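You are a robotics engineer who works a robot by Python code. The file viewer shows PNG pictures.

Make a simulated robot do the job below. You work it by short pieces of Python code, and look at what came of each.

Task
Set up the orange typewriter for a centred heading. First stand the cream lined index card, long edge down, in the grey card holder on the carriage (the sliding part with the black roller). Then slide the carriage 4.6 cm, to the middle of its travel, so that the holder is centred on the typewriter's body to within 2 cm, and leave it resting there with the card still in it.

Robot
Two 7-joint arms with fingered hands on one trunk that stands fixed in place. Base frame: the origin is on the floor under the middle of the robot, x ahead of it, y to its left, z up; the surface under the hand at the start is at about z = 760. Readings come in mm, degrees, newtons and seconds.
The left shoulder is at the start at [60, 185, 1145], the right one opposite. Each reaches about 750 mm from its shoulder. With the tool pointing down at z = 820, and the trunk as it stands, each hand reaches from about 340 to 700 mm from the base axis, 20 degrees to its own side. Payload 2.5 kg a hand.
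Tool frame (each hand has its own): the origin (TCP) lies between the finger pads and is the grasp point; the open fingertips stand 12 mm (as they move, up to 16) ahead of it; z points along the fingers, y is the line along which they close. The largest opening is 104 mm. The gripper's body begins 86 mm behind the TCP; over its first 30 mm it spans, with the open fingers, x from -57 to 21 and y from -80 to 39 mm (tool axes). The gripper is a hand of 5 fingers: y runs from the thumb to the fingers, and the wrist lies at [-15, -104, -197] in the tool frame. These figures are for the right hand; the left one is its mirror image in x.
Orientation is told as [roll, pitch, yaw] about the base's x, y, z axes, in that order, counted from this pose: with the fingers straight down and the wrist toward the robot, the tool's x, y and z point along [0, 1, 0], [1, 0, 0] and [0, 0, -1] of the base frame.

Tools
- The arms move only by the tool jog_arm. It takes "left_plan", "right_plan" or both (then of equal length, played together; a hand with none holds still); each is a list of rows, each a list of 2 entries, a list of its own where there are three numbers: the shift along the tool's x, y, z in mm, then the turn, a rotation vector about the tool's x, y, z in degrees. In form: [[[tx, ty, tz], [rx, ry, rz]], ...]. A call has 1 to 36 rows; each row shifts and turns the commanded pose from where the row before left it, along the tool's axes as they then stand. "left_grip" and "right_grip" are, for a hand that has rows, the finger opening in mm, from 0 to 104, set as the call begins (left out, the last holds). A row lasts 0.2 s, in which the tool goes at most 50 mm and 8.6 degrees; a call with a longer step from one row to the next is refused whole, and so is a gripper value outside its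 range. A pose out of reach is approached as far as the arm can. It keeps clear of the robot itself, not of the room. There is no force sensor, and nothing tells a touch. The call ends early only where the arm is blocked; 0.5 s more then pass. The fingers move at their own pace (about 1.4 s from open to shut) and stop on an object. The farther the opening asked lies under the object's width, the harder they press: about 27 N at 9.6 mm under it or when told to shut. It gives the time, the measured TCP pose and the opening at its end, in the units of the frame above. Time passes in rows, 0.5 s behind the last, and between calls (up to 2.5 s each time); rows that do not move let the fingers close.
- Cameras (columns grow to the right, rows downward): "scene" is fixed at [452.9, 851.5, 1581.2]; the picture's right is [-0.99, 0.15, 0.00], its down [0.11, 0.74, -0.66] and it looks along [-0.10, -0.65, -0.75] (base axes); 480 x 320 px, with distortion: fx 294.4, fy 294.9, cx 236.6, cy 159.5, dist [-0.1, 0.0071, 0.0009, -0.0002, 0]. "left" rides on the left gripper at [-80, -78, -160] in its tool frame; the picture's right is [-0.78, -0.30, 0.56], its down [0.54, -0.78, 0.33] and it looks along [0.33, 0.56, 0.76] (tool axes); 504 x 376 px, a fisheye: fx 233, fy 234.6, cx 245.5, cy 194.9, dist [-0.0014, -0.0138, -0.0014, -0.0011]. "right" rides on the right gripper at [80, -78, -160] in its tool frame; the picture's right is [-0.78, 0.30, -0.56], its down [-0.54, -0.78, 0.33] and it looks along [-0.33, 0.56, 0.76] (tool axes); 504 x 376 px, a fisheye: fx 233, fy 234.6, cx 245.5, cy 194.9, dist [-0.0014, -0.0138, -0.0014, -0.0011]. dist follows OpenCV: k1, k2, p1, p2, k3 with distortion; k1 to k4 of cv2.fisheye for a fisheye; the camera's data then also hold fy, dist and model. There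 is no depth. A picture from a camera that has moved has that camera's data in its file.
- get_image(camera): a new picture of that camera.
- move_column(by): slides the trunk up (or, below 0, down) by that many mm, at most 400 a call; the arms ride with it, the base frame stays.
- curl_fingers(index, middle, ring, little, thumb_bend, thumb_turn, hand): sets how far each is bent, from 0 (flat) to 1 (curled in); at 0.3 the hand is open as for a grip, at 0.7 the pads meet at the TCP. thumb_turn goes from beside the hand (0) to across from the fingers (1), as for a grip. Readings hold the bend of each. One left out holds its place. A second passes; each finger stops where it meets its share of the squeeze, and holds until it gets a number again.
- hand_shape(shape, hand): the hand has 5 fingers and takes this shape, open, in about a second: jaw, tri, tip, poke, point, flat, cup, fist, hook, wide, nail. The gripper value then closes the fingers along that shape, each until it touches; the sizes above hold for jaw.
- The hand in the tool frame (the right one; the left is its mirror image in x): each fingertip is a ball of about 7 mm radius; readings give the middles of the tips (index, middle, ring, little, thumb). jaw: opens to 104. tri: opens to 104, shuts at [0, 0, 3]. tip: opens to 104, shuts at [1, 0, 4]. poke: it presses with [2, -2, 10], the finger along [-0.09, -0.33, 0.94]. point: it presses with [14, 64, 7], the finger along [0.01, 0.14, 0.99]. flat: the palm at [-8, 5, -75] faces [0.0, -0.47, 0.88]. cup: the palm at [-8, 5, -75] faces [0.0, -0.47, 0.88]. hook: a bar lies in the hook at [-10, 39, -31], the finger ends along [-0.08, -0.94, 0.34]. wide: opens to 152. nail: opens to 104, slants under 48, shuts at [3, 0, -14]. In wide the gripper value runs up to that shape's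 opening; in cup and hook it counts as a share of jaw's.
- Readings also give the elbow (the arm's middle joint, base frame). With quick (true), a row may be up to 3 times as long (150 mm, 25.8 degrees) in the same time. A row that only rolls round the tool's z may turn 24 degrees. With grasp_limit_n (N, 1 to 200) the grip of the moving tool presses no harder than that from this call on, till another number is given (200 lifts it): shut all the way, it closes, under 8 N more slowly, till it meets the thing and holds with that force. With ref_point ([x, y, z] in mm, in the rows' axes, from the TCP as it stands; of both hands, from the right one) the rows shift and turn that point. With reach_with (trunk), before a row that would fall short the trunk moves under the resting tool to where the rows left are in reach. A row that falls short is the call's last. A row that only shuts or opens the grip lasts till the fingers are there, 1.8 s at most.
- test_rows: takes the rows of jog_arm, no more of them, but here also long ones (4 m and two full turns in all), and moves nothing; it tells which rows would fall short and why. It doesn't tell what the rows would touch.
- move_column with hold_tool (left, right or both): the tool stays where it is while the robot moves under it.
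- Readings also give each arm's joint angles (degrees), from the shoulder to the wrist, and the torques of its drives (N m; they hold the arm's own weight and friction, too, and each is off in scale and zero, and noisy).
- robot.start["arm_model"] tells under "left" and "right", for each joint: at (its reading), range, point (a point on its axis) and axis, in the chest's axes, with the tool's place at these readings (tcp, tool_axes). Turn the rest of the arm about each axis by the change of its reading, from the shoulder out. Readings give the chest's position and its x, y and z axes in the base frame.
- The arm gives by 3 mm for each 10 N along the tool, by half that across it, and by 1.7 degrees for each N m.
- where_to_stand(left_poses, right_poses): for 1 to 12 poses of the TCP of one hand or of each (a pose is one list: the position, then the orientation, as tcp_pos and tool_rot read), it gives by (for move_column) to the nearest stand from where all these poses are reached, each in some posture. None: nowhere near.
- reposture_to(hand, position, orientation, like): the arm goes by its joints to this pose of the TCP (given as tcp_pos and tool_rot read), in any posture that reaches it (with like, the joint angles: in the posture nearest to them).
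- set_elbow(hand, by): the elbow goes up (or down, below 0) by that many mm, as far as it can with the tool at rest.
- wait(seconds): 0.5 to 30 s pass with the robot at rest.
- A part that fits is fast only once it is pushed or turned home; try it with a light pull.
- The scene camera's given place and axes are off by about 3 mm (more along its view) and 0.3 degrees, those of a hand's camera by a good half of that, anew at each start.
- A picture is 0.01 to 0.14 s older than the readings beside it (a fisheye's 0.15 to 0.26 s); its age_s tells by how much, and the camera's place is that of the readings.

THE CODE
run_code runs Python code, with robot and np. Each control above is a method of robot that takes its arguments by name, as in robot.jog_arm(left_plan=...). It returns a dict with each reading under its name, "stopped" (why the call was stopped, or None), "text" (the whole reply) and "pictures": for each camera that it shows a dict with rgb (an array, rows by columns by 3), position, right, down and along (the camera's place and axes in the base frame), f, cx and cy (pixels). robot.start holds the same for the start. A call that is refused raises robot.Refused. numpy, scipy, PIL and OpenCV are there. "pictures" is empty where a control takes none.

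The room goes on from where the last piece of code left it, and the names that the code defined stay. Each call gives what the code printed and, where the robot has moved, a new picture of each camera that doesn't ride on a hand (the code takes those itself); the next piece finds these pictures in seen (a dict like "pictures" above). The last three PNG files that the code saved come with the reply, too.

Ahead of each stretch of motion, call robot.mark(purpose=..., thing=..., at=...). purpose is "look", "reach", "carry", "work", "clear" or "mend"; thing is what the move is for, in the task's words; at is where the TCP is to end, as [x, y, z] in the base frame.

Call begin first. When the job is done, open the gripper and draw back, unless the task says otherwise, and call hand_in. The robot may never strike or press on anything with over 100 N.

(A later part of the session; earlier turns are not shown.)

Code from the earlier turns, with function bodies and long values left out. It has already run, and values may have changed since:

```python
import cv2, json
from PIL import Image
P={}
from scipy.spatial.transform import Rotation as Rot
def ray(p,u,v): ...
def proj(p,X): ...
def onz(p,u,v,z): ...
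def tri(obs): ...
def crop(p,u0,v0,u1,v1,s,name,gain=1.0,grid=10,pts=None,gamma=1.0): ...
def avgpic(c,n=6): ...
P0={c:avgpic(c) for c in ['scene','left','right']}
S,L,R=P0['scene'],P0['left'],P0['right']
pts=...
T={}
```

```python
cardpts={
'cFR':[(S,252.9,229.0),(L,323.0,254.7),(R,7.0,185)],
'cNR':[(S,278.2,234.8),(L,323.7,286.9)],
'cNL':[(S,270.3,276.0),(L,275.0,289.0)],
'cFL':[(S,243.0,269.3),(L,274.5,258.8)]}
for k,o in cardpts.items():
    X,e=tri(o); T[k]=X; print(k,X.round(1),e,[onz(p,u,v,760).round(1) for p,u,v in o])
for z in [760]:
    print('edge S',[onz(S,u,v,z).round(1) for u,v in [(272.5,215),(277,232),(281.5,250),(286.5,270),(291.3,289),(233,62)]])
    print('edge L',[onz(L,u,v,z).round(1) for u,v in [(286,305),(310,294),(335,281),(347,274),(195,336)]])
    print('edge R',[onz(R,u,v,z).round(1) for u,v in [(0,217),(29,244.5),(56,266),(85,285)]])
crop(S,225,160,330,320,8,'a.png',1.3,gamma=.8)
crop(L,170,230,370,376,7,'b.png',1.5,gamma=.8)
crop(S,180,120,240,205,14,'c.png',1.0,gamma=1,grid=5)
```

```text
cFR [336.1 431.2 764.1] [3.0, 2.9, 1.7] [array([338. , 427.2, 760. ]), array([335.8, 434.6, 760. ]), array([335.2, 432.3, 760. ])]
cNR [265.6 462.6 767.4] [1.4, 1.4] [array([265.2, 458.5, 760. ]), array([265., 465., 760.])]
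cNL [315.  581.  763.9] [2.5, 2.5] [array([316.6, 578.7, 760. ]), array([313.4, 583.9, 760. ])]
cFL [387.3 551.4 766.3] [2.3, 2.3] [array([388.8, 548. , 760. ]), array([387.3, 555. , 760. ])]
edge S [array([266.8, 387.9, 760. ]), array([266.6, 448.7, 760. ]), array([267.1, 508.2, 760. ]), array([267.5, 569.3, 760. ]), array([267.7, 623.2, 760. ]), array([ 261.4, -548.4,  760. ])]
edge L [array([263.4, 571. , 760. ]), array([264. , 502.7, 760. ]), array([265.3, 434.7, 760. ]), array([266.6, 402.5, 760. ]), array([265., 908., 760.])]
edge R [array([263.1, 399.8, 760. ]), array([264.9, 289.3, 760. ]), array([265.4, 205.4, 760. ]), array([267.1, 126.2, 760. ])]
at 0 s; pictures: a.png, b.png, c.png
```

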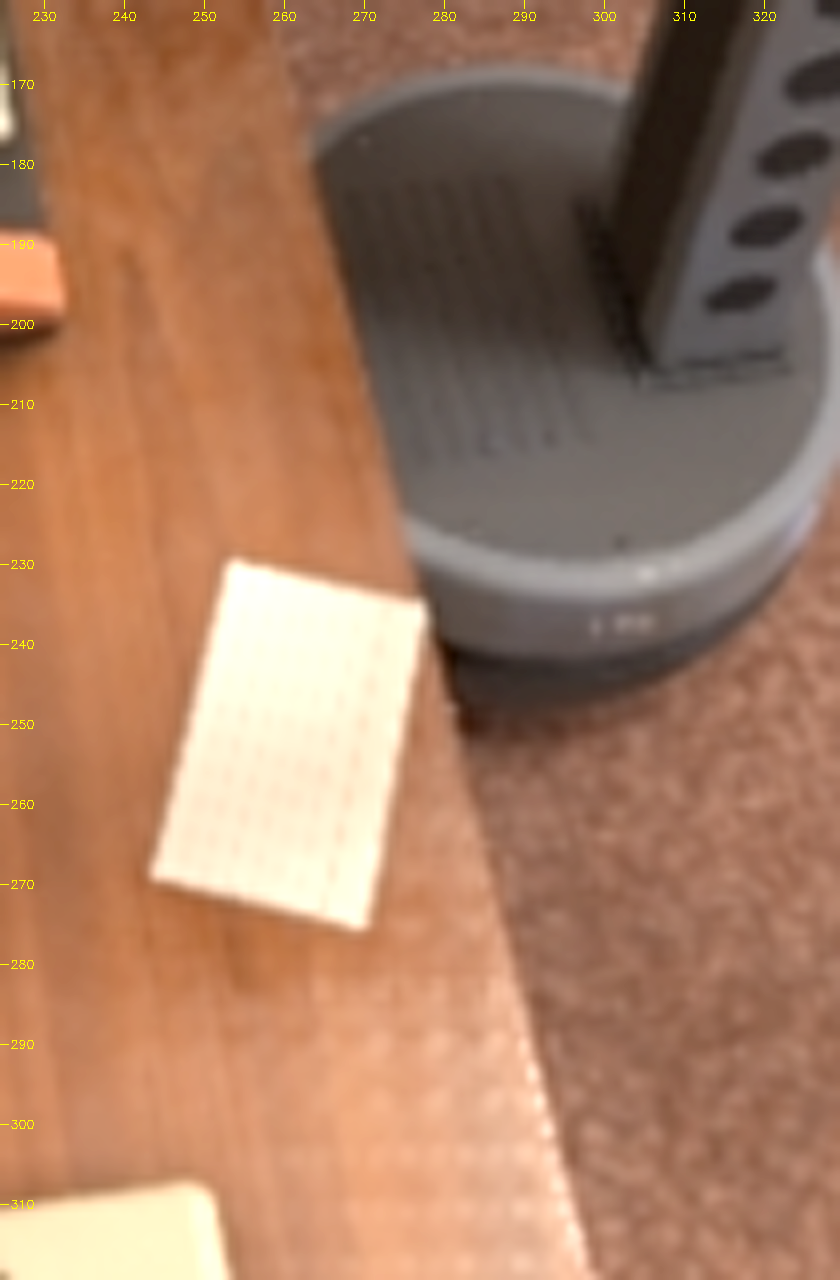

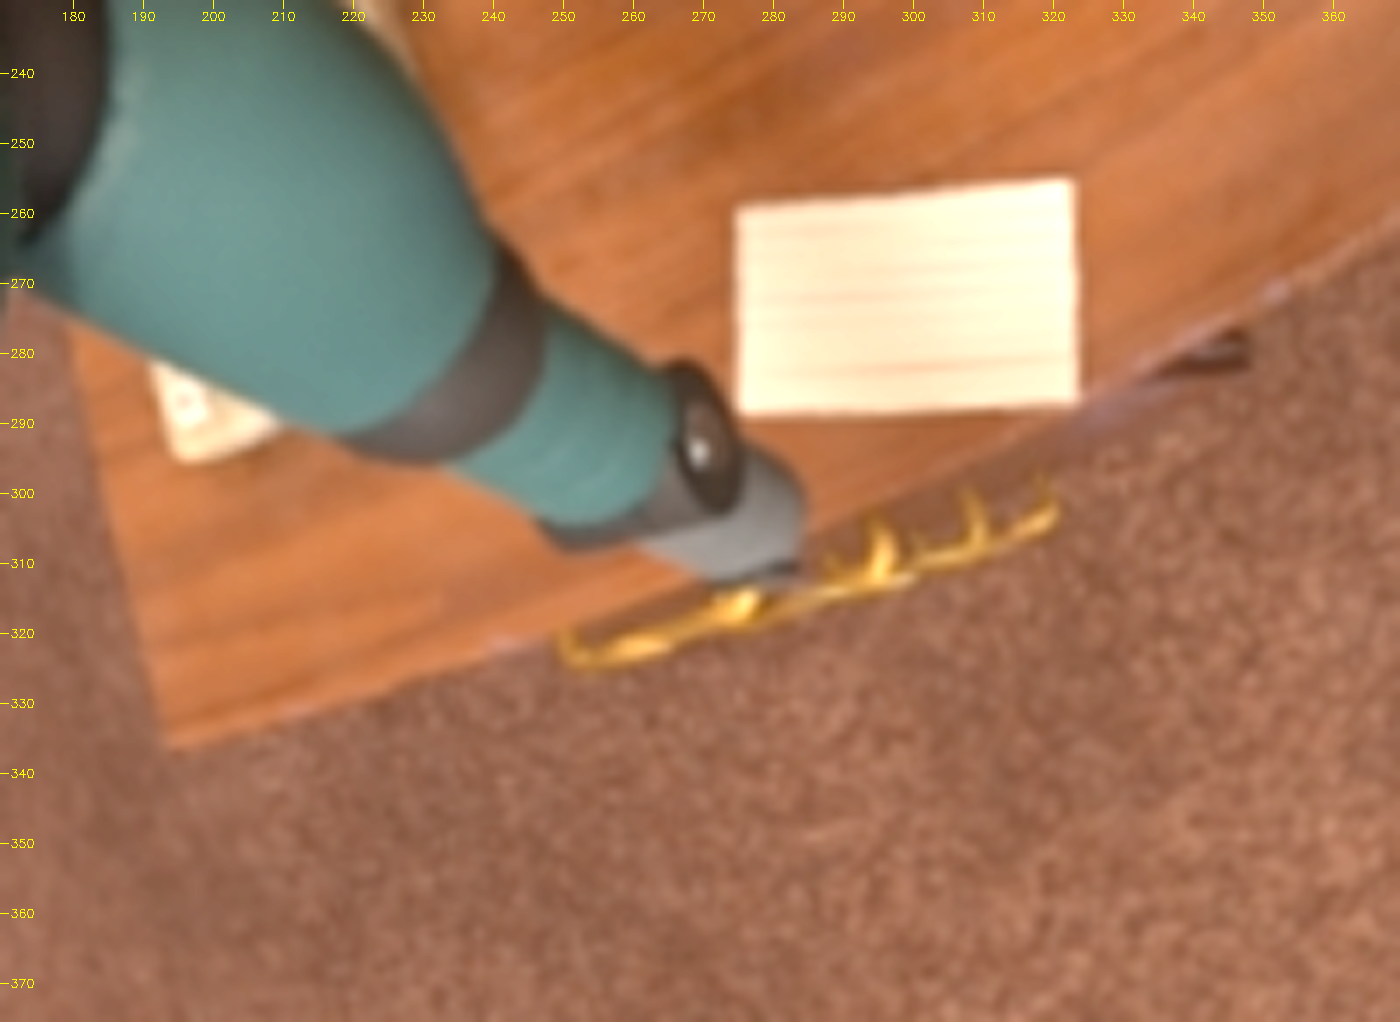

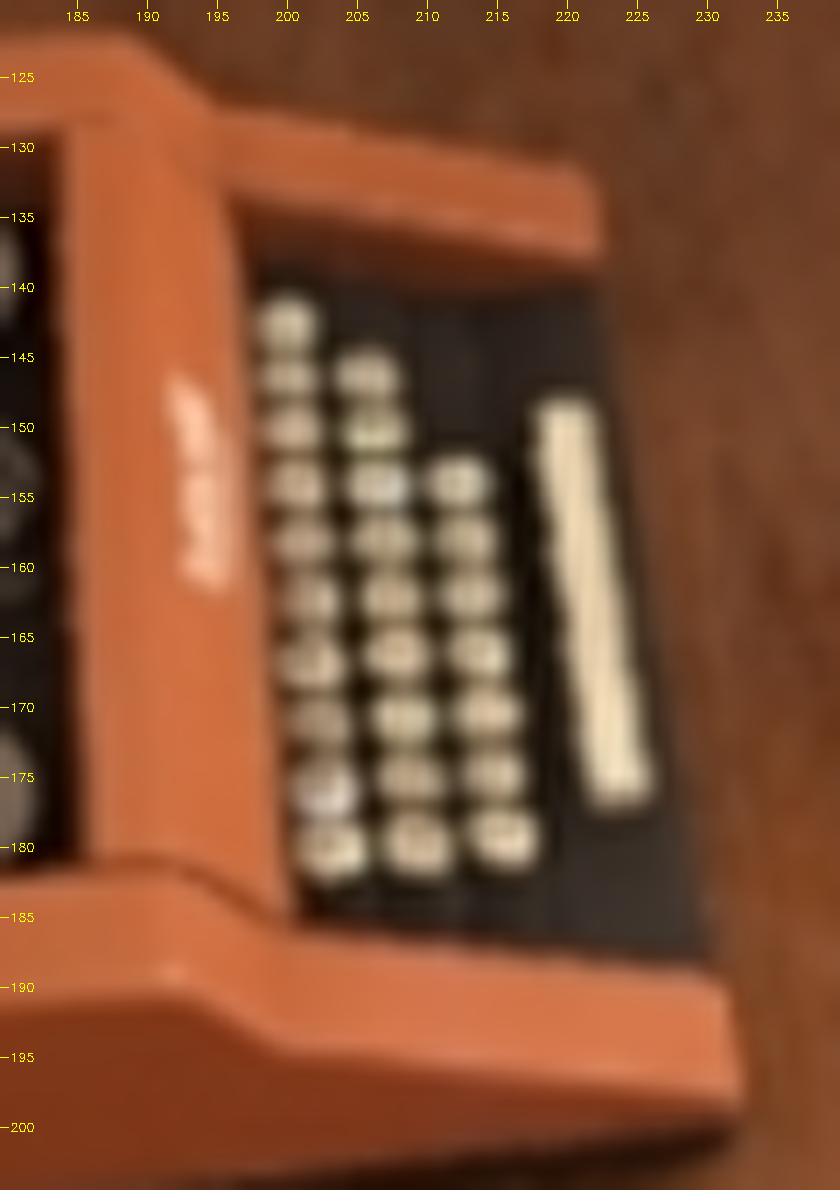

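```python
def Rrpy(r): return Rot.from_euler('xyz',r,degrees=True).as_matrix()@np.array([[0,1,0],[1,0,0],[0,0,-1.]])
def rpy(Rm): return Rot.from_matrix(Rm@np.array([[0,1,0],[1,0,0],[0,0,-1.]]).T).as_euler('xyz',degrees=True)
for yaw in [-23,0,20,40]:
    r=robot.where_to_stand(left_poses=[[245,490,760,0,-90,yaw]])
    print(yaw,r['text'])
    r=robot.where_to_stand(left_poses=[[245,490,760,0,-90,yaw],[280,505,785,0,-25,yaw],[620,134,915,0,0,0]])
    print(yaw,r['text'])
crop(L,335,110,450,215,11,'a.png',1.2,gamma=.8)
crop(R,55,155,160,245,12,'b.png',1.5,gamma=.8)
```

```text
-23 by: -400.0
-23 by: -200.0
0 by: -300.0
0 by: -200.0
20 by: -200.0
20 by: -200.0
40 by: -200.0
40 by: -100.0
at 0 s; pictures: scene, a.png, b.png
```

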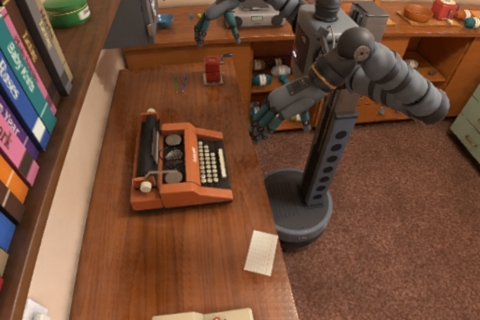

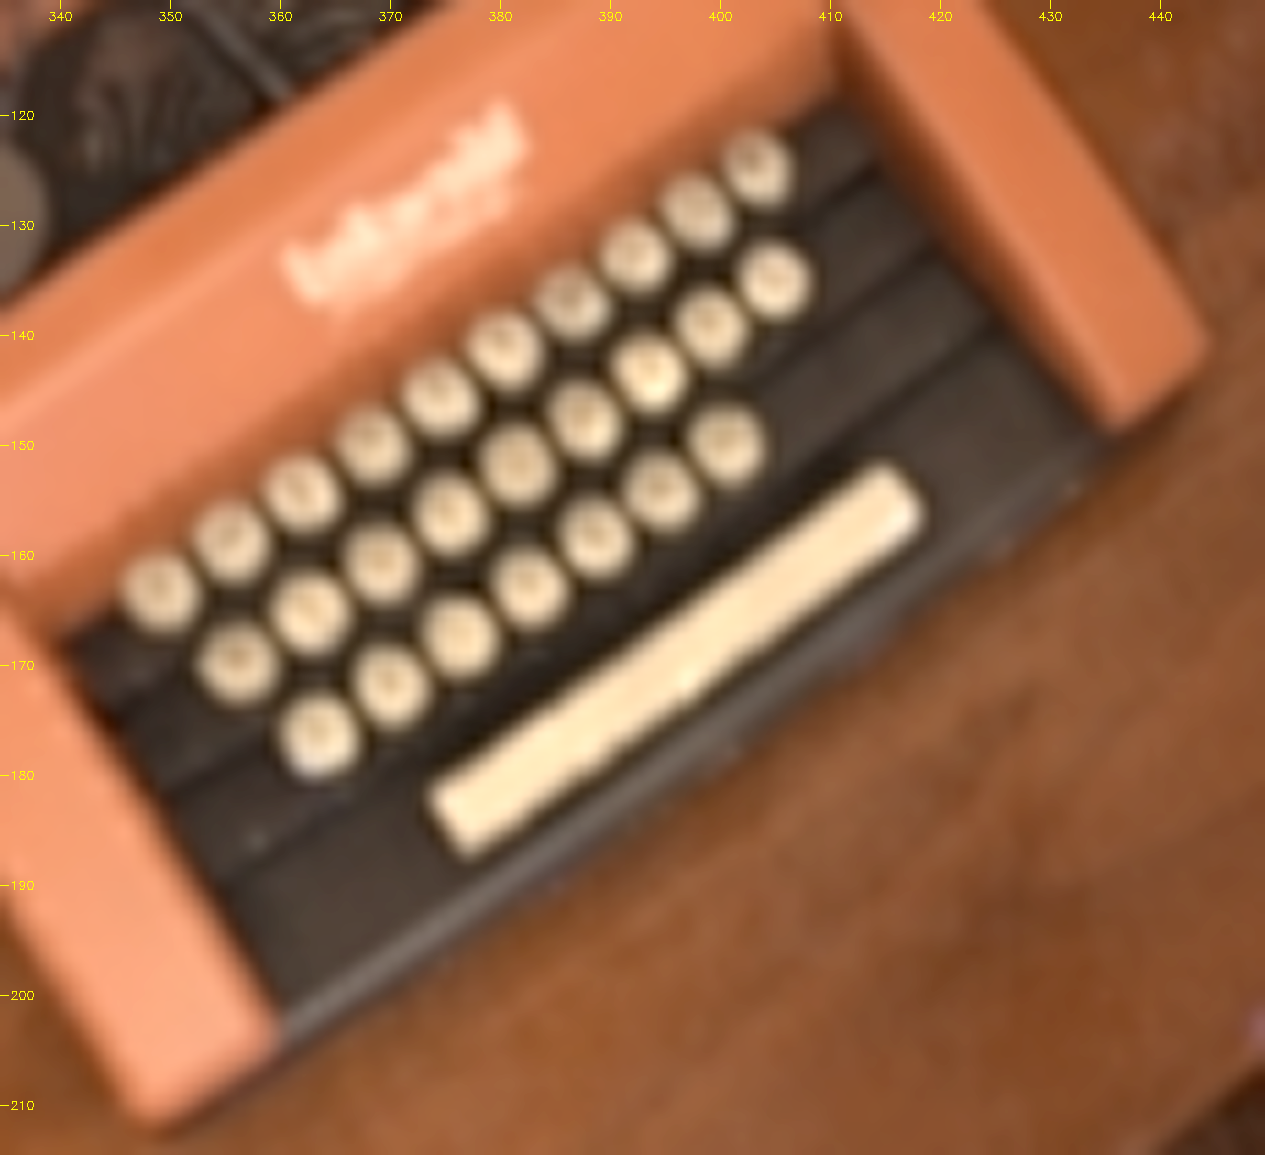

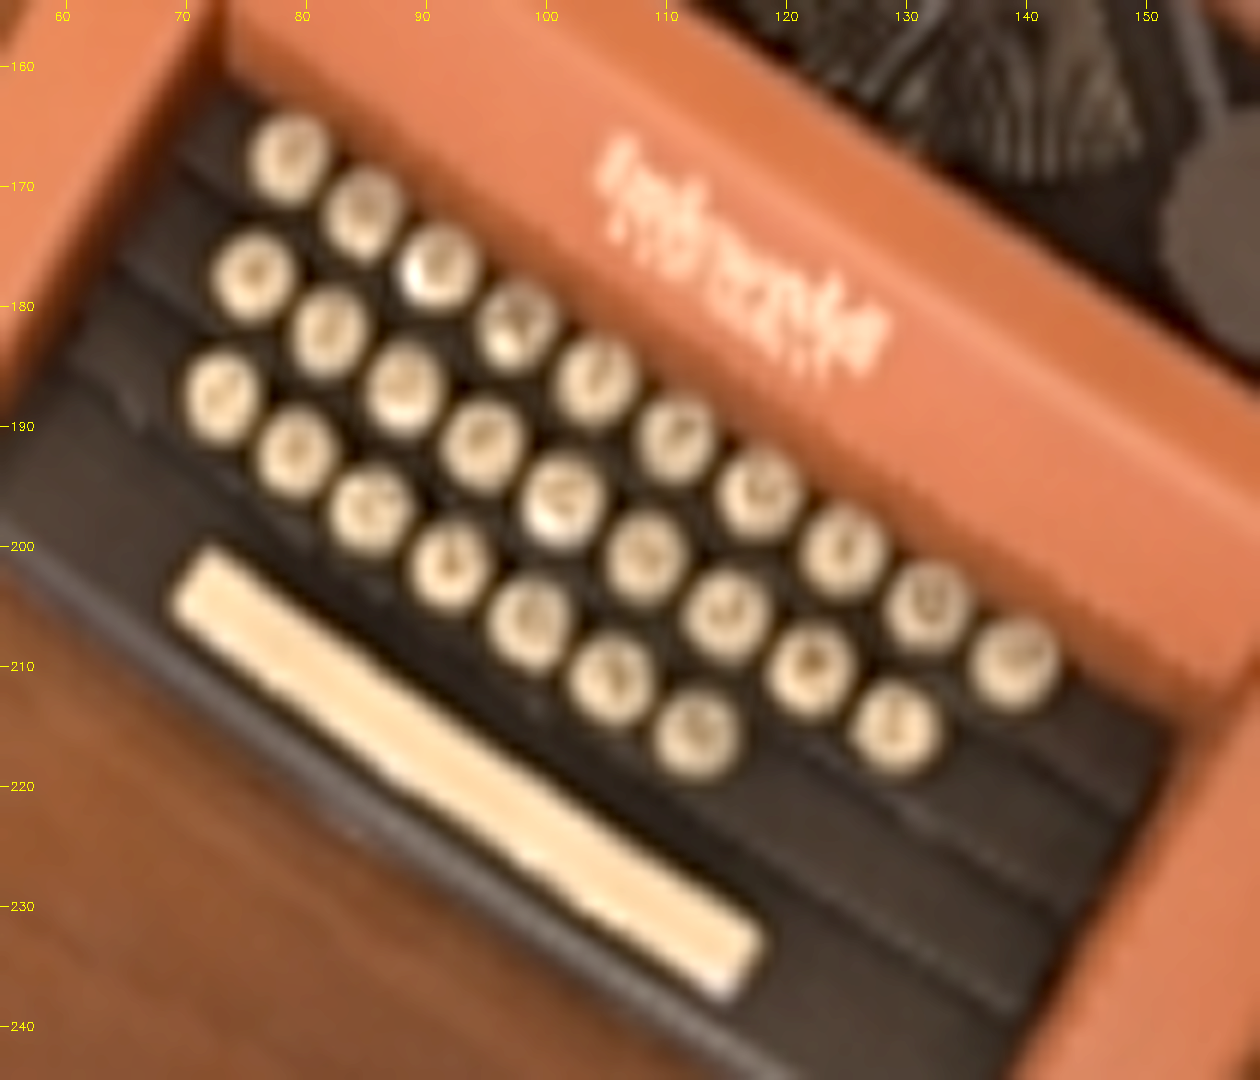

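```python
from scipy.optimize import least_squares
obs={
'kQ':{'S':(203.1,180.2),'L':(349.1,163.4),'R':(78.6,167.6)},
'kP':{'S':(200.0,142.6),'L':(403.3,124.7),'R':(139.0,209.6)},
'kA':{'S':(209.3,179.8),'L':(356.1,169.9),'R':(75.6,177.5)},
'kL':{'S':(205.6,146.4),'L':(404.8,135.1),'R':(129.1,215.0)},
'kZ':{'S':(215.3,179.2),'L':(363.5,176.3),'R':(73.0,187.5)},
'kM':{'S':(212.2,153.9),'L':(400.5,150.0),'R':(112.5,215.5)},
'spoolL':{'S':(173.3,177.0),'L':(328.3,130.3),'R':(104.6,134.3)},
'spoolR':{'S':(173,139.3),'L':(379.7,94.8),'R':(163,174.5)},
'knobL':{'S':(145.3,186.2),'L':(295.8,115.7)},
'knobR':{'L':(391.8,51),'R':(226.7,176)},
'cFR':{'S':(252.9,229.0),'L':(323.0,254.7),'R':(7.0,185)},
'cNR':{'S':(278.2,234.8),'L':(323.7,286.9)},
'cNL':{'S':(270.3,276.0),'L':(275.0,289.0)},
'cFL':{'S':(243.0,269.3),'L':(274.5,258.8)}}
cams={'S':S,'L':L,'R':R}
def adj(p,x):
    q=dict(p); B=np.stack([p['right'],p['down'],p['along']],1)
    q['position']=p['position']+B@x[:3]
    B2=B@Rot.from_rotvec(np.radians(x[3:6])).as_matrix()
    q['right'],q['down'],q['along']=B2.T
    return q
names=list(obs)
X0=np.array([tri([(cams[c],*uv) for c,uv in obs[n].items()])[0] for n in names])
def res(x):
    cs={c:adj(cams[c],x[6*i:6*i+6]) for i,c in enumerate('SLR')}
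    X=x[18:].reshape(-1,3); r=[]
    for n,Xi in zip(names,X):
        for c,uv in obs[n].items():
            r+=list((proj(cs[c],Xi)[0]-uv)/(.2 if n[0]=='k' and len(n)==2 else .4))
    r+=list(x[:6]/[2.5,2.5,4,.25,.25,.25])+list(x[6:12]/[1.7,1.7,2.3,.2,.2,.2])+list(x[12:18]/[1.7,1.7,2.3,.2,.2,.2])
    D=dict(zip(names,X))
    for a,b in [('cFR','cNR'),('cNR','cNL'),('cNL','cFL'),('spoolL','spoolR'),('kQ','kP'),('kZ','kM')]: r.append((D[a][2]-D[b][2])/.2)
    return np.array(r)
sol=least_squares(res,np.r_[np.zeros(18),X0.ravel()])
print(sol.cost,sol.x[:18].reshape(3,6).round(2))
cov=np.linalg.inv(sol.jac.T@sol.jac); sd=np.sqrt(np.diag(cov))
for n,Xi,s in zip(names,sol.x[18:].reshape(-1,3),sd[18:].reshape(-1,3)): print(n,Xi.round(1),s.round(1))
off={c:sol.x[6*i:6*i+6] for i,c in enumerate(['scene','left','right'])}
Sa,La,Ra=[adj(P0[c],off[c]) for c in ['scene','left','right']]
mp={id(S):Sa,id(L):La,id(R):Ra}
for k,o in pts.items():
    X,e=tri([(mp[id(p)],u,v) for p,u,v in o]); T[k]=X; print(k,X.round(1),e)

AM=robot.start['arm_model']
def fk(h,q,chest):
    m=AM[h]; Rm=np.eye(3); t=np.zeros(3); P_=[]
    for i in range(7):
        p=np.array(m['point'][i]); a=np.array(m['axis'][i]); a=a/np.linalg.norm(a)
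        P_.append(Rm@p+t)
        Ri=Rot.from_rotvec(a*np.radians(q[i]-m['at'][i])).as_matrix()
        t=Rm@(p-Ri@p)+t; Rm=Rm@Ri
    return Rm@np.array(m['tcp'])+t+chest, Rm@np.array(m['tool_axes']).T, np.array(P_)+chest
def ik(h,pos,Rd,q0,chest,w=.02):
    lo,hi=np.array(AM[h]['range']).T
    def f(q):
        p,Rm,_=fk(h,q,chest); return np.r_[p-pos,5*np.degrees(Rot.from_matrix(Rm@Rd.T).as_rotvec()),w*(q-q0)]
    s=least_squares(f,np.clip(q0,lo+2.01,hi-2.01),bounds=(lo+2,hi-2))
    return s.x,np.linalg.norm(s.fun[:6])
ch0=np.array([2.8,3.5,1144.])
print(fk('left',AM['left']['at'],ch0))
```

```text
5.997141932377648 [[ 0.98  1.8   1.4  -0.28  0.03 -0.26]
 [ 0.69 -0.19 -0.06  0.07  0.05  0.14]
 [ 0.61 -0.76 -1.06  0.07  0.02  0.12]]
kQ [472.6 268.7 817.6] [2.1 1.7 3.7]
kP [472.6  97.5 817.6] [2.2 2.1 3.7]
kA [452.9 263.  808.3] [2.1 1.7 3.7]
kL [452.9 110.6 808.5] [2.1 2.  3.9]
kZ [432.9 256.5 799.8] [2.  1.7 3.8]
kM [432.9 142.6 799.8] [2.  1.9 3.8]
spoolL [564.9 262.9 843.6] [2.6 1.8 3.6]
spoolR [565.1  93.3 843.6] [2.6 2.2 3.6]
knobL [644.6 306.8 869.5] [2.9 2.  3.7]
knobR [645.6 -39.1 868.9] [4.8 3.5 5.6]
cFR [336.5 434.1 759.5] [1.9 1.9 3.9]
cNR [264.8 464.5 759.5] [2.  2.  3.9]
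cNL [314.4 583.7 759.5] [2.  2.4 3.9]
cFL [387.4 554.  759.5] [2.1 2.3 3.9]
spoolL [565.1 263.1 843.1] [0.4, 0.7, 0.3]
spoolR [565.4  93.3 842.8] [0.3, 0.4, 0.3]
backTL [624.8 204.1 898.6] [1.3, 1.0, 0.2]
backTR [626.9  64.2 889.8] [4.7, 2.7, 2.2]
frontBL [618.  204.6 847.2] [0.6, 1.4, 1.0]
frontBR [617.2  63.1 845.9] [0.2, 0.2]
frontTR [618.3  63.9 869.7] [0.2, 0.2]
frontTL [621.7 203.  870.3] [1.0, 1.0]
knobL [643.9 307.4 871.4] [0.3, 1.2, 1.0]
knobR [643.  -38.1 871.9] [0.5, 0.8, 0.4]
levertip [543.9 295.4 912.3] [1.0, 1.8, 1.5]
plateR_backtop [678.6 -16.9 886.8] [0.8, 0.3, 0.6]
plateL_backtop [677.9 286.9 886.3] [1.2, 1.2, 0.2]
bodyR_topback_out [601.9  25.3 863.5] [0.3, 0.5, 0.3]
bodyR_topback_in [605.1  57.9 861.4] [1.6, 1.7, 2.0]
bodyL_topback_out [602.8 329.5 862.5] [2.5, 3.5, 2.1]
bodyL_topback_in [601.3 300.8 863.9] [0.9, 1.5, 1.6]
(array([ 287.7,  409. , 1149.3]), array([[ 0.    ,  1.    ,  0.0033],
       [ 1.    ,  0.    ,  0.0029],
       [ 0.0029,  0.0033, -1.    ]]), array([[  60.3,  126.1, 1144.3],
       [  60.3,  186.3, 1144.4],
       [  28.4,  259.3, 1159.1],
       [ -30.9,  433.7, 1205.7],
       [  35.9,  442.9, 1255.9],
       [ 182.6,  423.4, 1346.2],
       [ 215.8,  423.6, 1302.4]]))
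at 0 s; pictures: none, as the robot has not moved
```

```python
rng=np.random.default_rng(0)
def allsol(h,pos,r,dz,n=25):
    lo,hi=np.array(AM[h]['range']).T; out=[]
    for _ in range(n):
        q0=rng.uniform(lo,hi)
        q,e=ik(h,np.array(pos,float),Rrpy(r),q0,ch0+[0,0,dz],w=.001)
        if e<1: out.append(q)
    return out
from scipy.spatial.transform import Slerp
def follow(h,q,way,n=12,verbose=True):
    for (p0,r0,d0),(p1,r1,d1) in zip(way[:-1],way[1:]):
        sl=Slerp([0,1],Rot.from_matrix([Rrpy(r0),Rrpy(r1)])); em=0
        for s in np.linspace(0,1,n+1)[1:]:
            c=ch0+[0,0,d0+(d1-d0)*s]
            q,e=ik(h,np.array(p0)+(np.array(p1)-np.array(p0))*s,sl(s).as_matrix(),q,c); em=max(em,e)
        J=fk(h,q,c)[2]
        if verbose: print(p1,r1,d1,'q',q.round(0),'err',round(em,1),'elbow',J[3].round(0),'wrist',J[5].round(0))
    return q
q0=np.array(AM['left']['at'])
for dz in [-250,-330]:
  for yaw in [0,20]:
    print('--',dz,yaw)
    follow('left',q0,[([290,409,1148],[0,0,0],0),([290,409,1148+dz],[0,0,0],dz),([280,505,795],[0,-25,yaw],dz),([228,505,795],[0,-25,yaw],dz),([215,490,762],[0,-90,yaw],dz),([245,490,762],[0,-90,yaw],dz),([260,470,900],[0,-75,yaw],dz),([620,134,980],[yaw,0,0],dz),([620,134,915],[yaw,0,0],dz)])
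```

```text
-- -250 0
[290, 409, 898] [0, 0, 0] -250 q [ 65. 115. -29. 110. 112. -84.   7.] err 0.0 elbow [-29. 435. 956.] wrist [ 186.  424. 1095.]
[280, 505, 795] [0, -25, 0] -250 q [100. 134. -84. 109. 118. -50. -34.] err 0.0 elbow [-111.  394.  865.] wrist [102. 520. 930.]
[228, 505, 795] [0, -25, 0] -250 q [103. 143. -82. 110. 122. -57. -40.] err 0.0 elbow [-138.  365.  852.] wrist [ 50. 520. 930.]
[215, 490, 762] [0, -90, 0] -250 q [ 155.  145. -110.   56.  162.  -92. -103.] err 83.4 elbow [-21. 357. 701.] wrist [ 31. 602. 651.]
[245, 490, 762] [0, -90, 0] -250 q [ 157.  145. -114.   60.  162.  -86. -105.] err 77.5 elbow [-14. 356. 697.] wrist [ 64. 597. 657.]
[260, 470, 900] [0, -75, 0] -250 q [124. 145. -95. 111. 162. -38. -79.] err 74.7 elbow [-113.  358.  776.] wrist [ 64. 517. 870.]
[620, 134, 980] [0, 0, 0] -250 q [-58. 145.  90.  70.  86. -77.  36.] err 74.6 elbow [ 258.  325. 1017.] wrist [ 447.  196. 1133.]
[620, 134, 915] [0, 0, 0] -250 q [-64. 145.  88.  72.  83. -73.  39.] err 72.7 elbow [269. 325. 997.] wrist [ 465.  186. 1085.]
-- -250 20
[290, 409, 898] [0, 0, 0] -250 q [ 65. 115. -29. 110. 112. -84.   7.] err 0.0 elbow [-29. 435. 956.] wrist [ 186.  424. 1095.]
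[280, 505, 795] [0, -25, 20] -250 q [ 89. 140. -82. 125.  86. -35.  10.] err 0.0 elbow [-133.  376.  899.] wrist [108. 458. 930.]
[228, 505, 795] [0, -25, 20] -250 q [141. 145. -84. 126.  80. -81.  -7.] err 0.0 elbow [-73. 358. 733.] wrist [ 56. 458. 930.]
[215, 490, 762] [0, -90, 20] -250 q [ 160.  145. -109.   48.  162.  -90. -116.] err 141.3 elbow [ -5. 357. 695.] wrist [ 30. 600. 623.]
[245, 490, 762] [0, -90, 20] -250 q [ 161.  145. -113.   55.  162.  -82. -117.] err 131.9 elbow [  1. 356. 693.] wrist [ 65. 598. 640.]
[260, 470, 900] [0, -75, 20] -250 q [ 17. 145. -96. 137. 105.  97.   3.] err 131.4 elbow [  -5.  357. 1094.] wrist [ 50. 410. 850.]
[620, 134, 980] [20, 0, 0] -250 q [-58. 145.  90.  79.  73. -83.  33.] err 105.3 elbow [ 258.  325. 1017.] wrist [ 427.  163. 1121.]
[620, 134, 915] [20, 0, 0] -250 q [-64. 145.  88.  82.  70. -81.  38.] err 101.4 elbow [269. 325. 997.] wrist [ 443.  153. 1073.]
-- -330 0
[290, 409, 818] [0, 0, 0] -330 q [ 65. 115. -29. 110. 112. -84.   7.] err 0.0 elbow [-29. 435. 876.] wrist [ 186.  424. 1015.]
[280, 505, 795] [0, -25, 0] -330 q [ 95. 129. -66. 104. 119. -61. -25.] err 0.0 elbow [-94. 408. 809.] wrist [102. 520. 930.]
[228, 505, 795] [0, -25, 0] -330 q [ 98. 136. -65. 104. 123. -67. -30.] err 0.0 elbow [-122.  386.  796.] wrist [ 50. 520. 930.]
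[215, 490, 762] [0, -90, 0] -330 q [168. 145. -87.  77. 136. -85. -71.] err 79.6 elbow [ 16. 358. 610.] wrist [ 19. 601. 689.]
[245, 490, 762] [0, -90, 0] -330 q [ 149.  145. -106.   84.  162.  -66.  -92.] err 79.6 elbow [-44. 357. 632.] wrist [ 67. 582. 683.]
[260, 470, 900] [0, -75, 0] -330 q [165. 141. -84. 119. 108. -62. -25.] err 63.8 elbow [  9. 371. 624.] wrist [ 42. 485. 850.]
[620, 134, 980] [0, 0, 0] -330 q [129.   1. -95.   9.  95. -86.   9.] err 44.9 elbow [271. 169. 984.] wrist [ 470.  153. 1144.]
[620, 134, 915] [0, 0, 0] -330 q [123.   0. -87.   9.  86. -85.   9.] err 42.3 elbow [286. 168. 962.] wrist [ 500.  150. 1102.]
-- -330 20
[290, 409, 818] [0, 0, 0] -330 q [ 65. 115. -29. 110. 112. -84.   7.] err 0.0 elbow [-29. 435. 876.] wrist [ 186.  424. 1015.]
[280, 505, 795] [0, -25, 20] -330 q [ 87. 135. -62. 120.  96. -50.   9.] err 0.0 elbow [-118.  389.  832.] wrist [108. 458. 930.]
[228, 505, 795] [0, -25, 20] -330 q [ 94. 144. -63. 121. 104. -55.  -1.] err 0.0 elbow [-148.  359.  810.] wrist [ 56. 458. 930.]
[215, 490, 762] [0, -90, 20] -330 q [168. 145. -82.  86. 125. -74. -69.] err 131.3 elbow [ 14. 358. 610.] wrist [  1. 584. 729.]
[245, 490, 762] [0, -90, 20] -330 q [ 143.  145. -106.   98.  162.  -39.  -99.] err 131.4 elbow [-62. 357. 644.] wrist [ 86. 550. 724.]
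[260, 470, 900] [0, -75, 20] -330 q [  2. 145. -91. 132. 113. 113.  13.] err 111.0 elbow [  52.  357. 1024.] wrist [ 57. 434. 780.]
[620, 134, 980] [20, 0, 0] -330 q [-51. 145.  90.  75.  77. -84.  28.] err 132.1 elbow [241. 324. 961.] wrist [ 404.  176. 1092.]
[620, 134, 915] [20, 0, 0] -330 q [-57. 145.  90.  78.  74. -84.  32.] err 129.9 elbow [255. 325. 942.] wrist [ 423.  165. 1051.]
at 0 s; pictures: none, as the robot has not moved
```

```python
np.set_printoptions(suppress=True,linewidth=200)
def show(h,pos,r,dz,n=25):
    ss=allsol(h,pos,r,dz,n); print('==',pos,r,dz,len(ss))
    ss.sort(key=lambda q:(q[5]>0,q[0]))
    for q in ss:
        J=fk(h,q,ch0+[0,0,dz])[2]; print('  ',q.round(0),'elb',J[3].round(0))
show('left',[245,490,762],[0,-90,0],-300,16)
show('left',[245,490,762],[0,-90,25],-250,16)
show('left',[280,505,795],[0,-25,0],-300,16)
show('left',[620,134,915],[0,0,0],-250,16)
```

```text
== [245, 490, 762] [0, -90, 0] -300 11
   [ -57.   27.   57.  100. -159.  -60. -131.] elb [-127.  326.  708.]
   [-19.  13.  80. 100. 145. -66. -86.] elb [-20. 266. 598.]
   [ -4.  11.  90. 100. 129. -76. -74.] elb [ 43. 260. 584.]
   [  44.  112. -121.  100.  -97. -113. -169.] elb [ -7. 443. 899.]
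   [ 111.  145. -128.  100. -143.  -67. -144.] elb [-133.  354.  757.]
   [-64.  32.  54. 100.  31.  64.  41.] elb [-133.  342.  737.]
   [ -6.  11.  88. 100. -49.  74. 105.] elb [ 33. 260. 585.]
   [ 25.  16. 109. 100. -76. 103. 120.] elb [162. 281. 612.]
   [ 34.  20. 115. 100. -83. 113. 121.] elb [193. 295. 635.]
   [ 111.  145. -128.  100.   37.   67.   36.] elb [-133.  354.  757.]
   [ 111.  145. -128.  100.   37.   67.   36.] elb [-133.  354.  757.]
== [245, 490, 762] [0, -90, 25] -250 5
   [  41.    6.  126.  110.   93. -107.  -81.] elb [228. 230. 686.]
   [-59.  22.  40. 110.  46.  57.   3.] elb [-143.  299.  756.]
   [-38.   3.  57. 110.   4.  44.  37.] elb [-96. 218. 676.]
   [  4.  -8.  93. 110. -58.  66.  87.] elb [ 76. 167. 625.]
   [ 29.  -2. 116. 110. -78.  92.  97.] elb [184. 197. 654.]
== [280, 505, 795] [0, -25, 0] -300 12
   [  -0.   53.   81.  106.   78. -108.  -21.] elb [ 64. 415. 700.]
   [128. 127. -81. 106. 101. -76. -20.] elb [-56. 415. 758.]
   [141. 126. -86. 106.  95. -84. -19.] elb [-30. 417. 736.]
   [141. 126. -86. 106.  95. -84. -19.] elb [-29. 417. 735.]
   [ 168.   24.   95.  106. -101.  -75. -128.] elb [ 111.  312. 1079.]
   [ 44. 145. -71. 106.  11.  36.  97.] elb [ -81.  356. 1000.]
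   [ 44. 145. -71. 106.  11.  36.  97.] elb [ -81.  356. 1000.]
   [ 44. 145. -71. 106.  11.  36.  97.] elb [ -81.  356. 1000.]
   [ 76. 136. -70. 106. -42.  44. 139.] elb [-114.  388.  894.]
   [ 89. 133. -72. 106. -55.  51. 148.] elb [-109.  397.  854.]
   [133.  24.  83. 106. 103. 109.  53.] elb [ 233.  315. 1008.]
   [142.  23.  86. 106.  97. 100.  51.] elb [ 207.  312. 1035.]
== [620, 134, 915] [0, 0, 0] -250 10
   [  96.   -5.    2.   41.   -5. -100.    3.] elb [326. 162. 941.]
   [ 96. -10.  15.  41. -18. -99.  -2.] elb [323. 146. 943.]
   [100.   9. -40.  41.  40. -95.  18.] elb [322. 215. 959.]
   [115.  16. -88.  41.  84. -80.  26.] elb [ 301.  240. 1007.]
   [ 126.   13. -121.   41.  114.  -69.   24.] elb [ 283.  229. 1042.]
   [ 132.  -16.  145.   41. -138.  -62.  -10.] elb [ 267.  123. 1057.]
   [100. -17.  40.  41. 138.  94. 170.] elb [315. 118. 957.]
   [105. -21.  57.  41. 122.  90. 166.] elb [307. 105. 971.]
   [126. -21. 123.  41.  64.  68. 165.] elb [ 275.  105. 1038.]
   [ 131.    8. -144.   41.  -43.   62. -161.] elb [ 273.  211. 1060.]
at 0 s; pictures: none, as the robot has not moved
```

```python
for z in [700,650,500,300]:
    print(z,[onz(La,u,v,z).round(0) for u,v in [(251,323),(296,311),(275,317),(310,308),(320,302)]])
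# shelf front edge: rays from the left and scene cameras, x-z intersection
def xz(a,b):
    (o1,d1),(o2,d2)=ray(*a),ray(*b)
    t=np.linalg.solve(np.array([[d1[0],-d2[0]],[d1[2],-d2[2]]]),(o2-o1)[[0,2]]); return o1+t[0]*d1,o2+t[1]*d2
print('shelf',xz((La,88,106),(Sa,60,175)), xz((La,88,106),(Sa,100,55)))
print('wall',[onz(La,u,v,760).round(0) for u,v in [(280,101),(385,31)]])
for dz in [-200,-250,-300]:
  for pit in [-20,-30]:
    print('--',dz,pit)
    q,e=ik('left',np.array([285,505,850.]),Rrpy([0,pit,0]),np.array([-20,50,80,106,90,-95,-21.]),ch0+[0,0,dz]); print(q.round(0),e)
    follow('left',q,[([285,505,850],[0,pit,0],dz),([285,505,748],[0,pit,0],dz),([235,505,748],[0,pit,0],dz),([222,497,770],[0,-60,0],dz),([222,495,762],[0,-90,0],dz),([243,495,762],[0,-90,0],dz),([243,495,800],[0,-90,0],dz),([243,495,800-dz-60],[0,-90,0],-60),([450,300,1050],[10,-40,0],-60),([620,112,990],[22,0,0],-60),([620,112,915],[22,0,0],-60)])
```

```text
] -200 q [-22.  35.  74. 108.  78. -84. -35.] err 0.0 elbow [-12. 359. 748.] wrist [119. 520. 898.]
[235, 505, 748] [0, -20, 0] -200 q [-26.  31.  84. 109.  83. -90. -39.] err 0.0 elbow [-34. 343. 745.] wrist [ 69. 520. 898.]
[222, 497, 770] [0, -60, 0] -200 q [-11.  14.  96.  99. 107. -89. -66.] err 0.0 elbow [ 11. 271. 692.] wrist [ -1. 512. 778.]
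[222, 495, 762] [0, -90, 0] -200 q [  2.  11. 100.  78. 123. -99. -85.] err 0.0 elbow [ 67. 259. 684.] wrist [ 25. 510. 658.]
[243, 495, 762] [0, -90, 0] -200 q [  4.  11.  98.  78. 121. -97. -86.] err 0.0 elbow [ 78. 258. 684.] wrist [ 46. 510. 658.]
[243, 495, 800] [0, -90, 0] -200 q [  5.  11.  98.  87. 121. -92. -79.] err 0.0 elbow [ 81. 257. 684.] wrist [ 46. 510. 696.]
[243, 495, 940] [0, -90, 0] -60 q [  5.  11.  98.  87. 121. -92. -79.] err 0.0 elbow [ 81. 257. 824.] wrist [ 46. 510. 836.]
[450, 300, 1050] [10, -40, 0] -60 q [  40.    2.   28.  141.   11. -105.  -24.] err 15.0 elbow [246. 207. 889.] wrist [ 243.  281. 1134.]
[620, 112, 990] [22, 0, 0] -60 q [ 74. -14.  -8.  55. -24. -96.  -0.] err 0.0 elbow [ 317.  118. 1032.] wrist [ 516.   52. 1178.]
[620, 112, 915] [22, 0, 0] -60 q [ 62. -13. -10.  60. -25. -90.   2.] err 0.0 elbow [302. 121. 981.] wrist [ 516.   52. 1103.]
-- -200 -30
[-18.  43.  84. 109.  86. -89. -27.] 0.0016103775306341203
[285, 505, 748] [0, -30, 0] -200 q [-17.  28.  78. 107.  82. -83. -44.] err 0.0 elbow [ -3. 332. 725.] wrist [ 96. 520. 867.]
[235, 505, 748] [0, -30, 0] -200 q [-22.  25.  87. 107.  88. -88. -47.] err 0.0 elbow [-25. 319. 725.] wrist [ 46. 520. 867.]
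[222, 497, 770] [0, -60, 0] -200 q [-11.  14.  96.  99. 107. -89. -66.] err 0.0 elbow [ 12. 272. 692.] wrist [ -1. 512. 778.]
[222, 495, 762] [0, -90, 0] -200 q [  2.  11. 100.  78. 123. -99. -85.] err 0.0 elbow [ 67. 259. 684.] wrist [ 25. 510. 658.]
[243, 495, 762] [0, -90, 0] -200 q [  4.  11.  98.  78. 121. -97. -86.] err 0.0 elbow [ 78. 258. 684.] wrist [ 46. 510. 658.]
[243, 495, 800] [0, -90, 0] -200 q [  5.  11.  98.  87. 121. -92. -79.] err 0.0 elbow [ 81. 257. 684.] wrist [ 46. 510. 696.]
[243, 495, 940] [0, -90, 0] -60 q [  5.  11.  98.  87. 121. -92. -79.] err 0.0 elbow [ 81. 257. 824.] wrist [ 46. 510. 836.]
[450, 300, 1050] [10, -40, 0] -60 q [  40.    2.   28.  141.   11. -105.  -24.] err 15.0 elbow [246. 206. 889.] wrist [ 243.  281. 1134.]
[620, 112, 990] [22, 0, 0] -60 q [ 74. -14.  -8.  55. -24. -96.  -0.] err 0.0 elbow [ 317.  118. 1032.] wrist [ 516.   52. 1178.]
[620, 112, 915] [22, 0, 0] -60 q [ 62. -13. -10.  60. -25. -90.   2.] err 0.0 elbow [302. 121. 981.] wrist [ 516.   52. 1103.]
-- -250 -20
[-20.  60.  86. 104.  85. -98. -16.] 0.0014930499394041387
[285, 505, 748] [0, -20, 0] -250 q [-21.  42.  78. 109.  81. -89. -28.] err 0.0 elbow [ -3. 383. 720.] wrist [119. 520. 898.]
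[235, 505, 748] [0, -20, 0] -250 q [-24.  38.  88. 110.  85. -96. -32.] err 0.0 elbow [-21. 369. 712.] wrist [ 69. 520. 898.]
[222, 497, 770] [0, -60, 0] -250 q [ -7.  19. 100. 105. 104. -91. -54.] err 0.0 elbow [ 26. 293. 648.] wrist [ -1. 512. 778.]
[222, 495, 762] [0, -90, 0] -250 q [  7.  12. 104.  89. 119. -96. -73.] err 0.0 elbow [ 88. 263. 636.] wrist [ 25. 510. 658.]
[243, 495, 762] [0, -90, 0] -250 q [  9.  12. 101.  89. 117. -95. -75.] err 0.0 elbow [ 99. 261. 637.] wrist [ 46. 510. 658.]
[243, 495, 800] [0, -90, 0] -250 q [ 10.  13. 100.  96. 116. -90. -68.] err 0.0 elbow [102. 267. 639.] wrist [ 46. 510. 696.]
[243, 495, 990] [0, -90, 0] -60 q [ 10.  13. 100.  96. 116. -90. -68.] err 0.0 elbow [102. 267. 829.] wrist [ 46. 510. 886.]
[450, 300, 1050] [10, -40, 0] -60 q [  40.    2.   28.  141.   11. -105.  -24.] err 14.8 elbow [246. 207. 889.] wrist [ 243.  281. 1134.]
[620, 112, 990] [22, 0, 0] -60 q [ 74. -14.  -8.  55. -23. -96.  -0.] err 0.0 elbow [ 317.  119. 1032.] wrist [ 516.   52. 1178.]
[620, 112, 915] [22, 0, 0] -60 q [ 62. -13. -10.  60. -25. -90.   2.] err 0.0 elbow [302. 121. 981.] wrist [ 516.   52. 1103.]
-- -250 -30
[-17.  52.  87. 107.  87. -93. -21.] 0.0005418740056614632
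[285, 505, 748] [0, -30, 0] -250 q [-17.  35.  81. 109.  84. -86. -35.] err 0.0 elbow [  1. 357. 693.] wrist [ 96. 520. 867.]
[235, 505, 748] [0, -30, 0] -250 q [-21.  32.  91. 110.  89. -92. -38.] err 0.0 elbow [-18. 346. 690.] wrist [ 46. 520. 867.]
[222, 497, 770] [0, -60, 0] -250 q [ -8.  19.  99. 105. 105. -90. -55.] err 0.0 elbow [ 22. 293. 648.] wrist [ -1. 512. 778.]
[222, 495, 762] [0, -90, 0] -250 q [  6.  12. 103.  89. 120. -96. -74.] err 0.0 elbow [ 85. 262. 636.] wrist [ 25. 510. 658.]
[243, 495, 762] [0, -90, 0] -250 q [  9.  12. 101.  89. 118. -94. -75.] err 0.0 elbow [ 96. 260. 636.] wrist [ 46. 510. 658.]
[243, 495, 800] [0, -90, 0] -250 q [  9.  13. 100.  96. 117. -90. -68.] err 0.0 elbow [ 99. 266. 639.] wrist [ 46. 510. 696.]
[243, 495, 990] [0, -90, 0] -60 q [  9.  13. 100.  96. 117. -90. -68.] err 0.0 elbow [ 99. 266. 829.] wrist [ 46. 510. 886.]
[450, 300, 1050] [10, -40, 0] -60 q [  39.    3.   27.  141.   12. -104.  -23.] err 14.8 elbow [244. 212. 887.] wrist [ 243.  281. 1134.]
[620, 112, 990] [22, 0, 0] -60 q [ 74. -14.  -9.  55. -23. -96.   0.] err 0.0 elbow [ 317.  120. 1032.] wrist [ 516.   52. 1178.]
[620, 112, 915] [22, 0, 0] -60 q [ 63. -13. -11.  60. -24. -90.   3.] err 0.0 elbow [302. 123. 981.] wrist [ 516.   52. 1103.]
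-- -300 -20
[ -19.   69.   88.   99.   87. -103.  -13.] 0.0031649538271951686
[285, 505, 748] [0, -20, 0] -300 q [-20.  50.  82. 107.  83. -95. -22.] err 0.0 elbow [ 10. 407. 696.] wrist [119. 520. 898.]
[235, 505, 748] [0, -20, 0] -300 q [ -22.   47.   92.  109.   86. -103.  -25.] err 0.0 elbow [ -4. 396. 686.] wrist [ 69. 520. 898.]
[222, 497, 770] [0, -60, 0] -300 q [ -3.  26. 102. 109. 101. -95. -43.] err 0.0 elbow [ 44. 323. 611.] wrist [ -1. 512. 778.]
[222, 495, 762] [0, -90, 0] -300 q [ 13.  16. 106.  98. 114. -95. -62.] err 0.0 elbow [111. 278. 595.] wrist [ 25. 510. 658.]
[243, 495, 762] [0, -90, 0] -300 q [ 15.  15. 103.  98. 112. -94. -64.] err 0.0 elbow [122. 274. 596.] wrist [ 46. 510. 658.]
[243, 495, 800] [0, -90, 0] -300 q [ 16.  17. 102. 103. 111. -90. -57.] err 0.0 elbow [125. 286. 601.] wrist [ 46. 510. 696.]
[243, 495, 1040] [0, -90, 0] -60 q [ 16.  17. 102. 103. 111. -90. -57.] err 0.0 elbow [125. 286. 841.] wrist [ 46. 510. 936.]
[450, 300, 1050] [10, -40, 0] -60 q [  39.    3.   27.  141.   12. -104.  -23.] err 14.3 elbow [244. 212. 887.] wrist [ 243.  281. 1134.]
[620, 112, 990] [22, 0, 0] -60 q [ 74. -14.  -9.  55. -22. -96.   0.] err 0.0 elbow [ 318.  120. 1032.] wrist [ 516.   52. 1178.]
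[620, 112, 915] [22, 0, 0] -60 q [ 63. -13. -11.  60. -24. -90.   3.] err 0.0 elbow [303. 123. 981.] wrist [ 516.   52. 1103.]
-- -300 -30
[-17.  61.  90. 103.  88. -97. -15.] 0.001829114807016527
[285, 505, 748] [0, -30, 0] -300 q [-17.  43.  84. 109.  85. -90. -27.] err 0.0 elbow [ 10. 385. 667.] wrist [ 96. 520. 867.]
[235, 505, 748] [0, -30, 0] -300 q [-19.  40.  94. 110.  90. -97. -30.] err 0.0 elbow [ -5. 375. 662.] wrist [ 46. 520. 867.]
[222, 497, 770] [0, -60, 0] -300 q [ -5.  26. 102. 109. 102. -93. -44.] err 0.0 elbow [ 35. 322. 611.] wrist [ -1. 512. 778.]
[222, 495, 762] [0, -90, 0] -300 q [ 11.  15. 105.  98. 116. -94. -63.] err 0.0 elbow [105. 276. 593.] wrist [ 25. 510. 658.]
[243, 495, 762] [0, -90, 0] -300 q [ 13.  14. 102.  98. 113. -92. -64.] err 0.0 elbow [116. 272. 594.] wrist [ 46. 510. 658.]
[243, 495, 800] [0, -90, 0] -300 q [ 14.  17. 101. 103. 112. -88. -58.] err 0.0 elbow [117. 284. 599.] wrist [ 46. 510. 696.]
[243, 495, 1040] [0, -90, 0] -60 q [ 14.  17. 101. 103. 112. -88. -58.] err 0.0 elbow [117. 284. 839.] wrist [ 46. 510. 936.]
[450, 300, 1050] [10, -40, 0] -60 q [  38.    5.   27.  141.   13. -104.  -20.] err 14.3 elbow [240. 221. 885.] wrist [ 243.  281. 1134.]
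[620, 112, 990] [22, 0, 0] -60 q [ 74. -13. -11.  55. -21. -97.   1.] err 0.0 elbow [ 319.  124. 1032.] wrist [ 516.   52. 1178.]
[620, 112, 915] [22, 0, 0] -60 q [ 63. -12. -13.  60. -22. -91.   4.] err 0.0 elbow [304. 127. 982.] wrist [ 516.   52. 1103.]
at 0 s; pictures: none, as the robot has not moved
```

```python
for z in [700,650,500,300]:
    print(z,[onz(La,u,v,z).round(0) for u,v in [(251,323),(296,311),(275,317),(310,308),(320,302)]])
print('shelf',xz((La,88,106),(Sa,60,175)), xz((La,88,106),(Sa,100,55)))
print('wall',[onz(La,u,v,760).round(0) for u,v in [(280,101),(385,31)]])
print('phone',[onz(Sa,u,v,790).round(0) for u,v in [(251,308),(153,317)]])
dz=-220
q1,e=ik('left',np.array([285,505,830.]),Rrpy([0,-22,0]),np.array([-20,50,80,106,90,-95,-21.]),ch0+[0,0,dz]); print(q1.round(0),e)
for s in np.linspace(0,1,11):
    p,Rm,J=fk('left',q0+(q1-q0)*s,ch0); print(round(s,1),p.round(0),rpy(Rm).round(0),J[3].round(0),J[5].round(0))
```

```text
700 [array([257., 724., 700.]), array([243., 576., 700.]), array([249., 641., 700.]), array([235., 536., 700.]), array([238., 504., 700.])]
650 [array([261., 756., 650.]), array([245., 596., 650.]), array([252., 667., 650.]), array([237., 553., 650.]), array([241., 519., 650.])]
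500 [array([272., 854., 500.]), array([253., 657., 500.]), array([261., 745., 500.]), array([242., 604., 500.]), array([247., 562., 500.])]
300 [array([287., 984., 300.]), array([263., 739., 300.]), array([274., 848., 300.]), array([250., 672., 300.]), array([256., 620., 300.])]
shelf (array([ 663.27073294,  609.39271353, 1259.77367851]), array([ 663.27073294,  569.99510384, 1259.77367851])) (array([ 661.88530064,  608.5290281 , 1259.91971004]), array([ 661.88530064,  235.02441643, 1259.91971004]))
wall [array([858., 313., 760.]), array([ 863., -211.,  760.])]
phone [array([385., 667., 790.]), array([630., 656., 790.])]
[-21.  49.  83. 108.  84. -93. -22.] 0.0007006514983910265
0.0 [ 288.  409. 1149.] [ 0. -0. -0.] [ -31.  434. 1206.] [ 183.  423. 1346.]
0.1 [ 316.  390. 1157.] [ 5. -1. -8.] [   2.  443. 1206.] [ 208.  404. 1353.]
0.2 [ 339.  371. 1161.] [  8.  -3. -16.] [  32.  450. 1197.] [ 226.  391. 1353.]
0.3 [ 358.  356. 1162.] [  9.  -6. -22.] [  57.  455. 1180.] [ 238.  387. 1348.]
0.4 [ 372.  349. 1159.] [  9.  -9. -26.] [  76.  456. 1156.] [ 244.  393. 1338.]
0.5 [ 380.  352. 1153.] [  9. -13. -28.] [  87.  455. 1127.] [ 245.  407. 1322.]
0.6 [ 383.  365. 1143.] [  8. -17. -27.] [  88.  451. 1096.] [ 238.  428. 1302.]
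0.7 [ 377.  390. 1127.] [  6. -20. -24.] [  81.  444. 1065.] [ 224.  453. 1277.]
0.8 [ 361.  423. 1105.] [  3. -23. -18.] [  64.  434. 1035.] [ 199.  479. 1248.]
0.9 [ 332.  463. 1078.] [  1. -23.  -9.] [  38.  421. 1011.] [ 162.  503. 1219.]
1.0 [ 285.  505. 1050.] [ -0. -22.  -0.] [  6. 404. 993.] [ 114.  520. 1194.]
at 0 s; pictures: none, as the robot has not moved
```

```python
def st(r,h='left'):
    print('t',r['t'],'stopped',r['stopped'])
    for hh in ([h] if h!='both' else ['left','right']):
        print(hh,r[hh+'_tcp_pos'],r[hh+'_tool_rot'],'w',r[hh+'_width'],'\n q',r[hh+'_joint angles'],'\n tau',r[hh+'_joint torques'],'\n tips',r[hh+'_fingertips'],'elb',r[hh+'_elbow'])
    print('chest',r['chest position'])
def tipsw(r,h='left'):
    return np.array(r[h+'_tcp_pos'])+np.array(r[h+'_fingertips'])@Rrpy(r[h+'_tool_rot']).T
q1,e=ik('left',np.array([282,506,800.]),Rrpy([0,-22,0]),np.array([-20,45,80,106,85,-92,-24.]),ch0+[0,0,-220]); print(q1.round(0),e)
robot.mark(purpose='reach',thing='index card',at=[282,506,749])
r=robot.reposture_to(hand='left',position=[282,506,1020],orientation=[0,-22,0],like=[float(x) for x in q1])
st(r)
if not r['stopped']:
    r=robot.move_column(by=-220)
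    st(r,'both')
P1={c:avgpic(c,4) for c in ['scene','left','right']}; r1=r
crop(P1['left'],0,0,504,376,3,'a.png',1.3,gamma=.8,grid=50)
crop(P1['scene'],100,60,420,320,4,'b.png',1.2,gamma=.8,grid=20,pts=proj(adj(P1['scene'],off['scene']),np.r_[tipsw(r),tipsw(r,'right')]))
```

```text
[-21.  44.  81. 109.  82. -91. -27.] 0.0005540584724588081
t 4.9 stopped None
left [283.6, 504.8, 1019.5] [-0.3, -22.0, -0.2] w 103.9 
 q [-46.6, 46.3, 85.7, 108.6, 95.8, -72.0, -26.5] 
 tau [-0.38, 6.02, 4.53, 1.77, 0.41, 0.89, 0.04] 
 tips [[-6.2, 57.6, 3.3], [11.5, 59.6, 4.8], [28.2, 60.0, 0.3], [43.3, 56.9, -19.0], [-0.1, -59.1, 2.3]] elb [-65.1, 392.1, 1025.3]
chest [2.1, 2.8, 1144.9]
t 8.1 stopped None
left [282.4, 505.4, 800.7] [-0.3, -21.9, -0.2] w 103.9 
 q [-46.9, 46.3, 85.6, 108.6, 95.9, -71.6, -26.6] 
 tau [0.24, 5.96, 3.87, 1.22, 0.42, 1.0, -0.04] 
 tips [[-6.2, 57.6, 3.3], [11.5, 59.6, 4.8], [28.2, 60.0, 0.3], [43.3, 56.9, -19.0], [-0.1, -59.1, 2.3]] elb [-67.2, 393.5, 810.4]
right [382.0, 10.9, 935.0] [-0.1, 0.1, -0.1] w 103.7 
 q [122.9, 19.0, -78.1, 106.1, -90.8, 101.1, -93.5] 
 tau [7.43, 0.76, 3.12, -2.48, -0.79, -0.08, 0.02] 
 tips [[6.1, 58.2, 2.3], [-11.0, 58.7, 3.8], [-28.0, 59.0, 0.1], [-42.3, 57.3, -18.3], [-0.1, -59.0, 1.8]] elb [277.2, -255.7, 1074.7]
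chest [1.8, 1.4, 926.5]
at 8 s; pictures: scene, a.png, b.png
```

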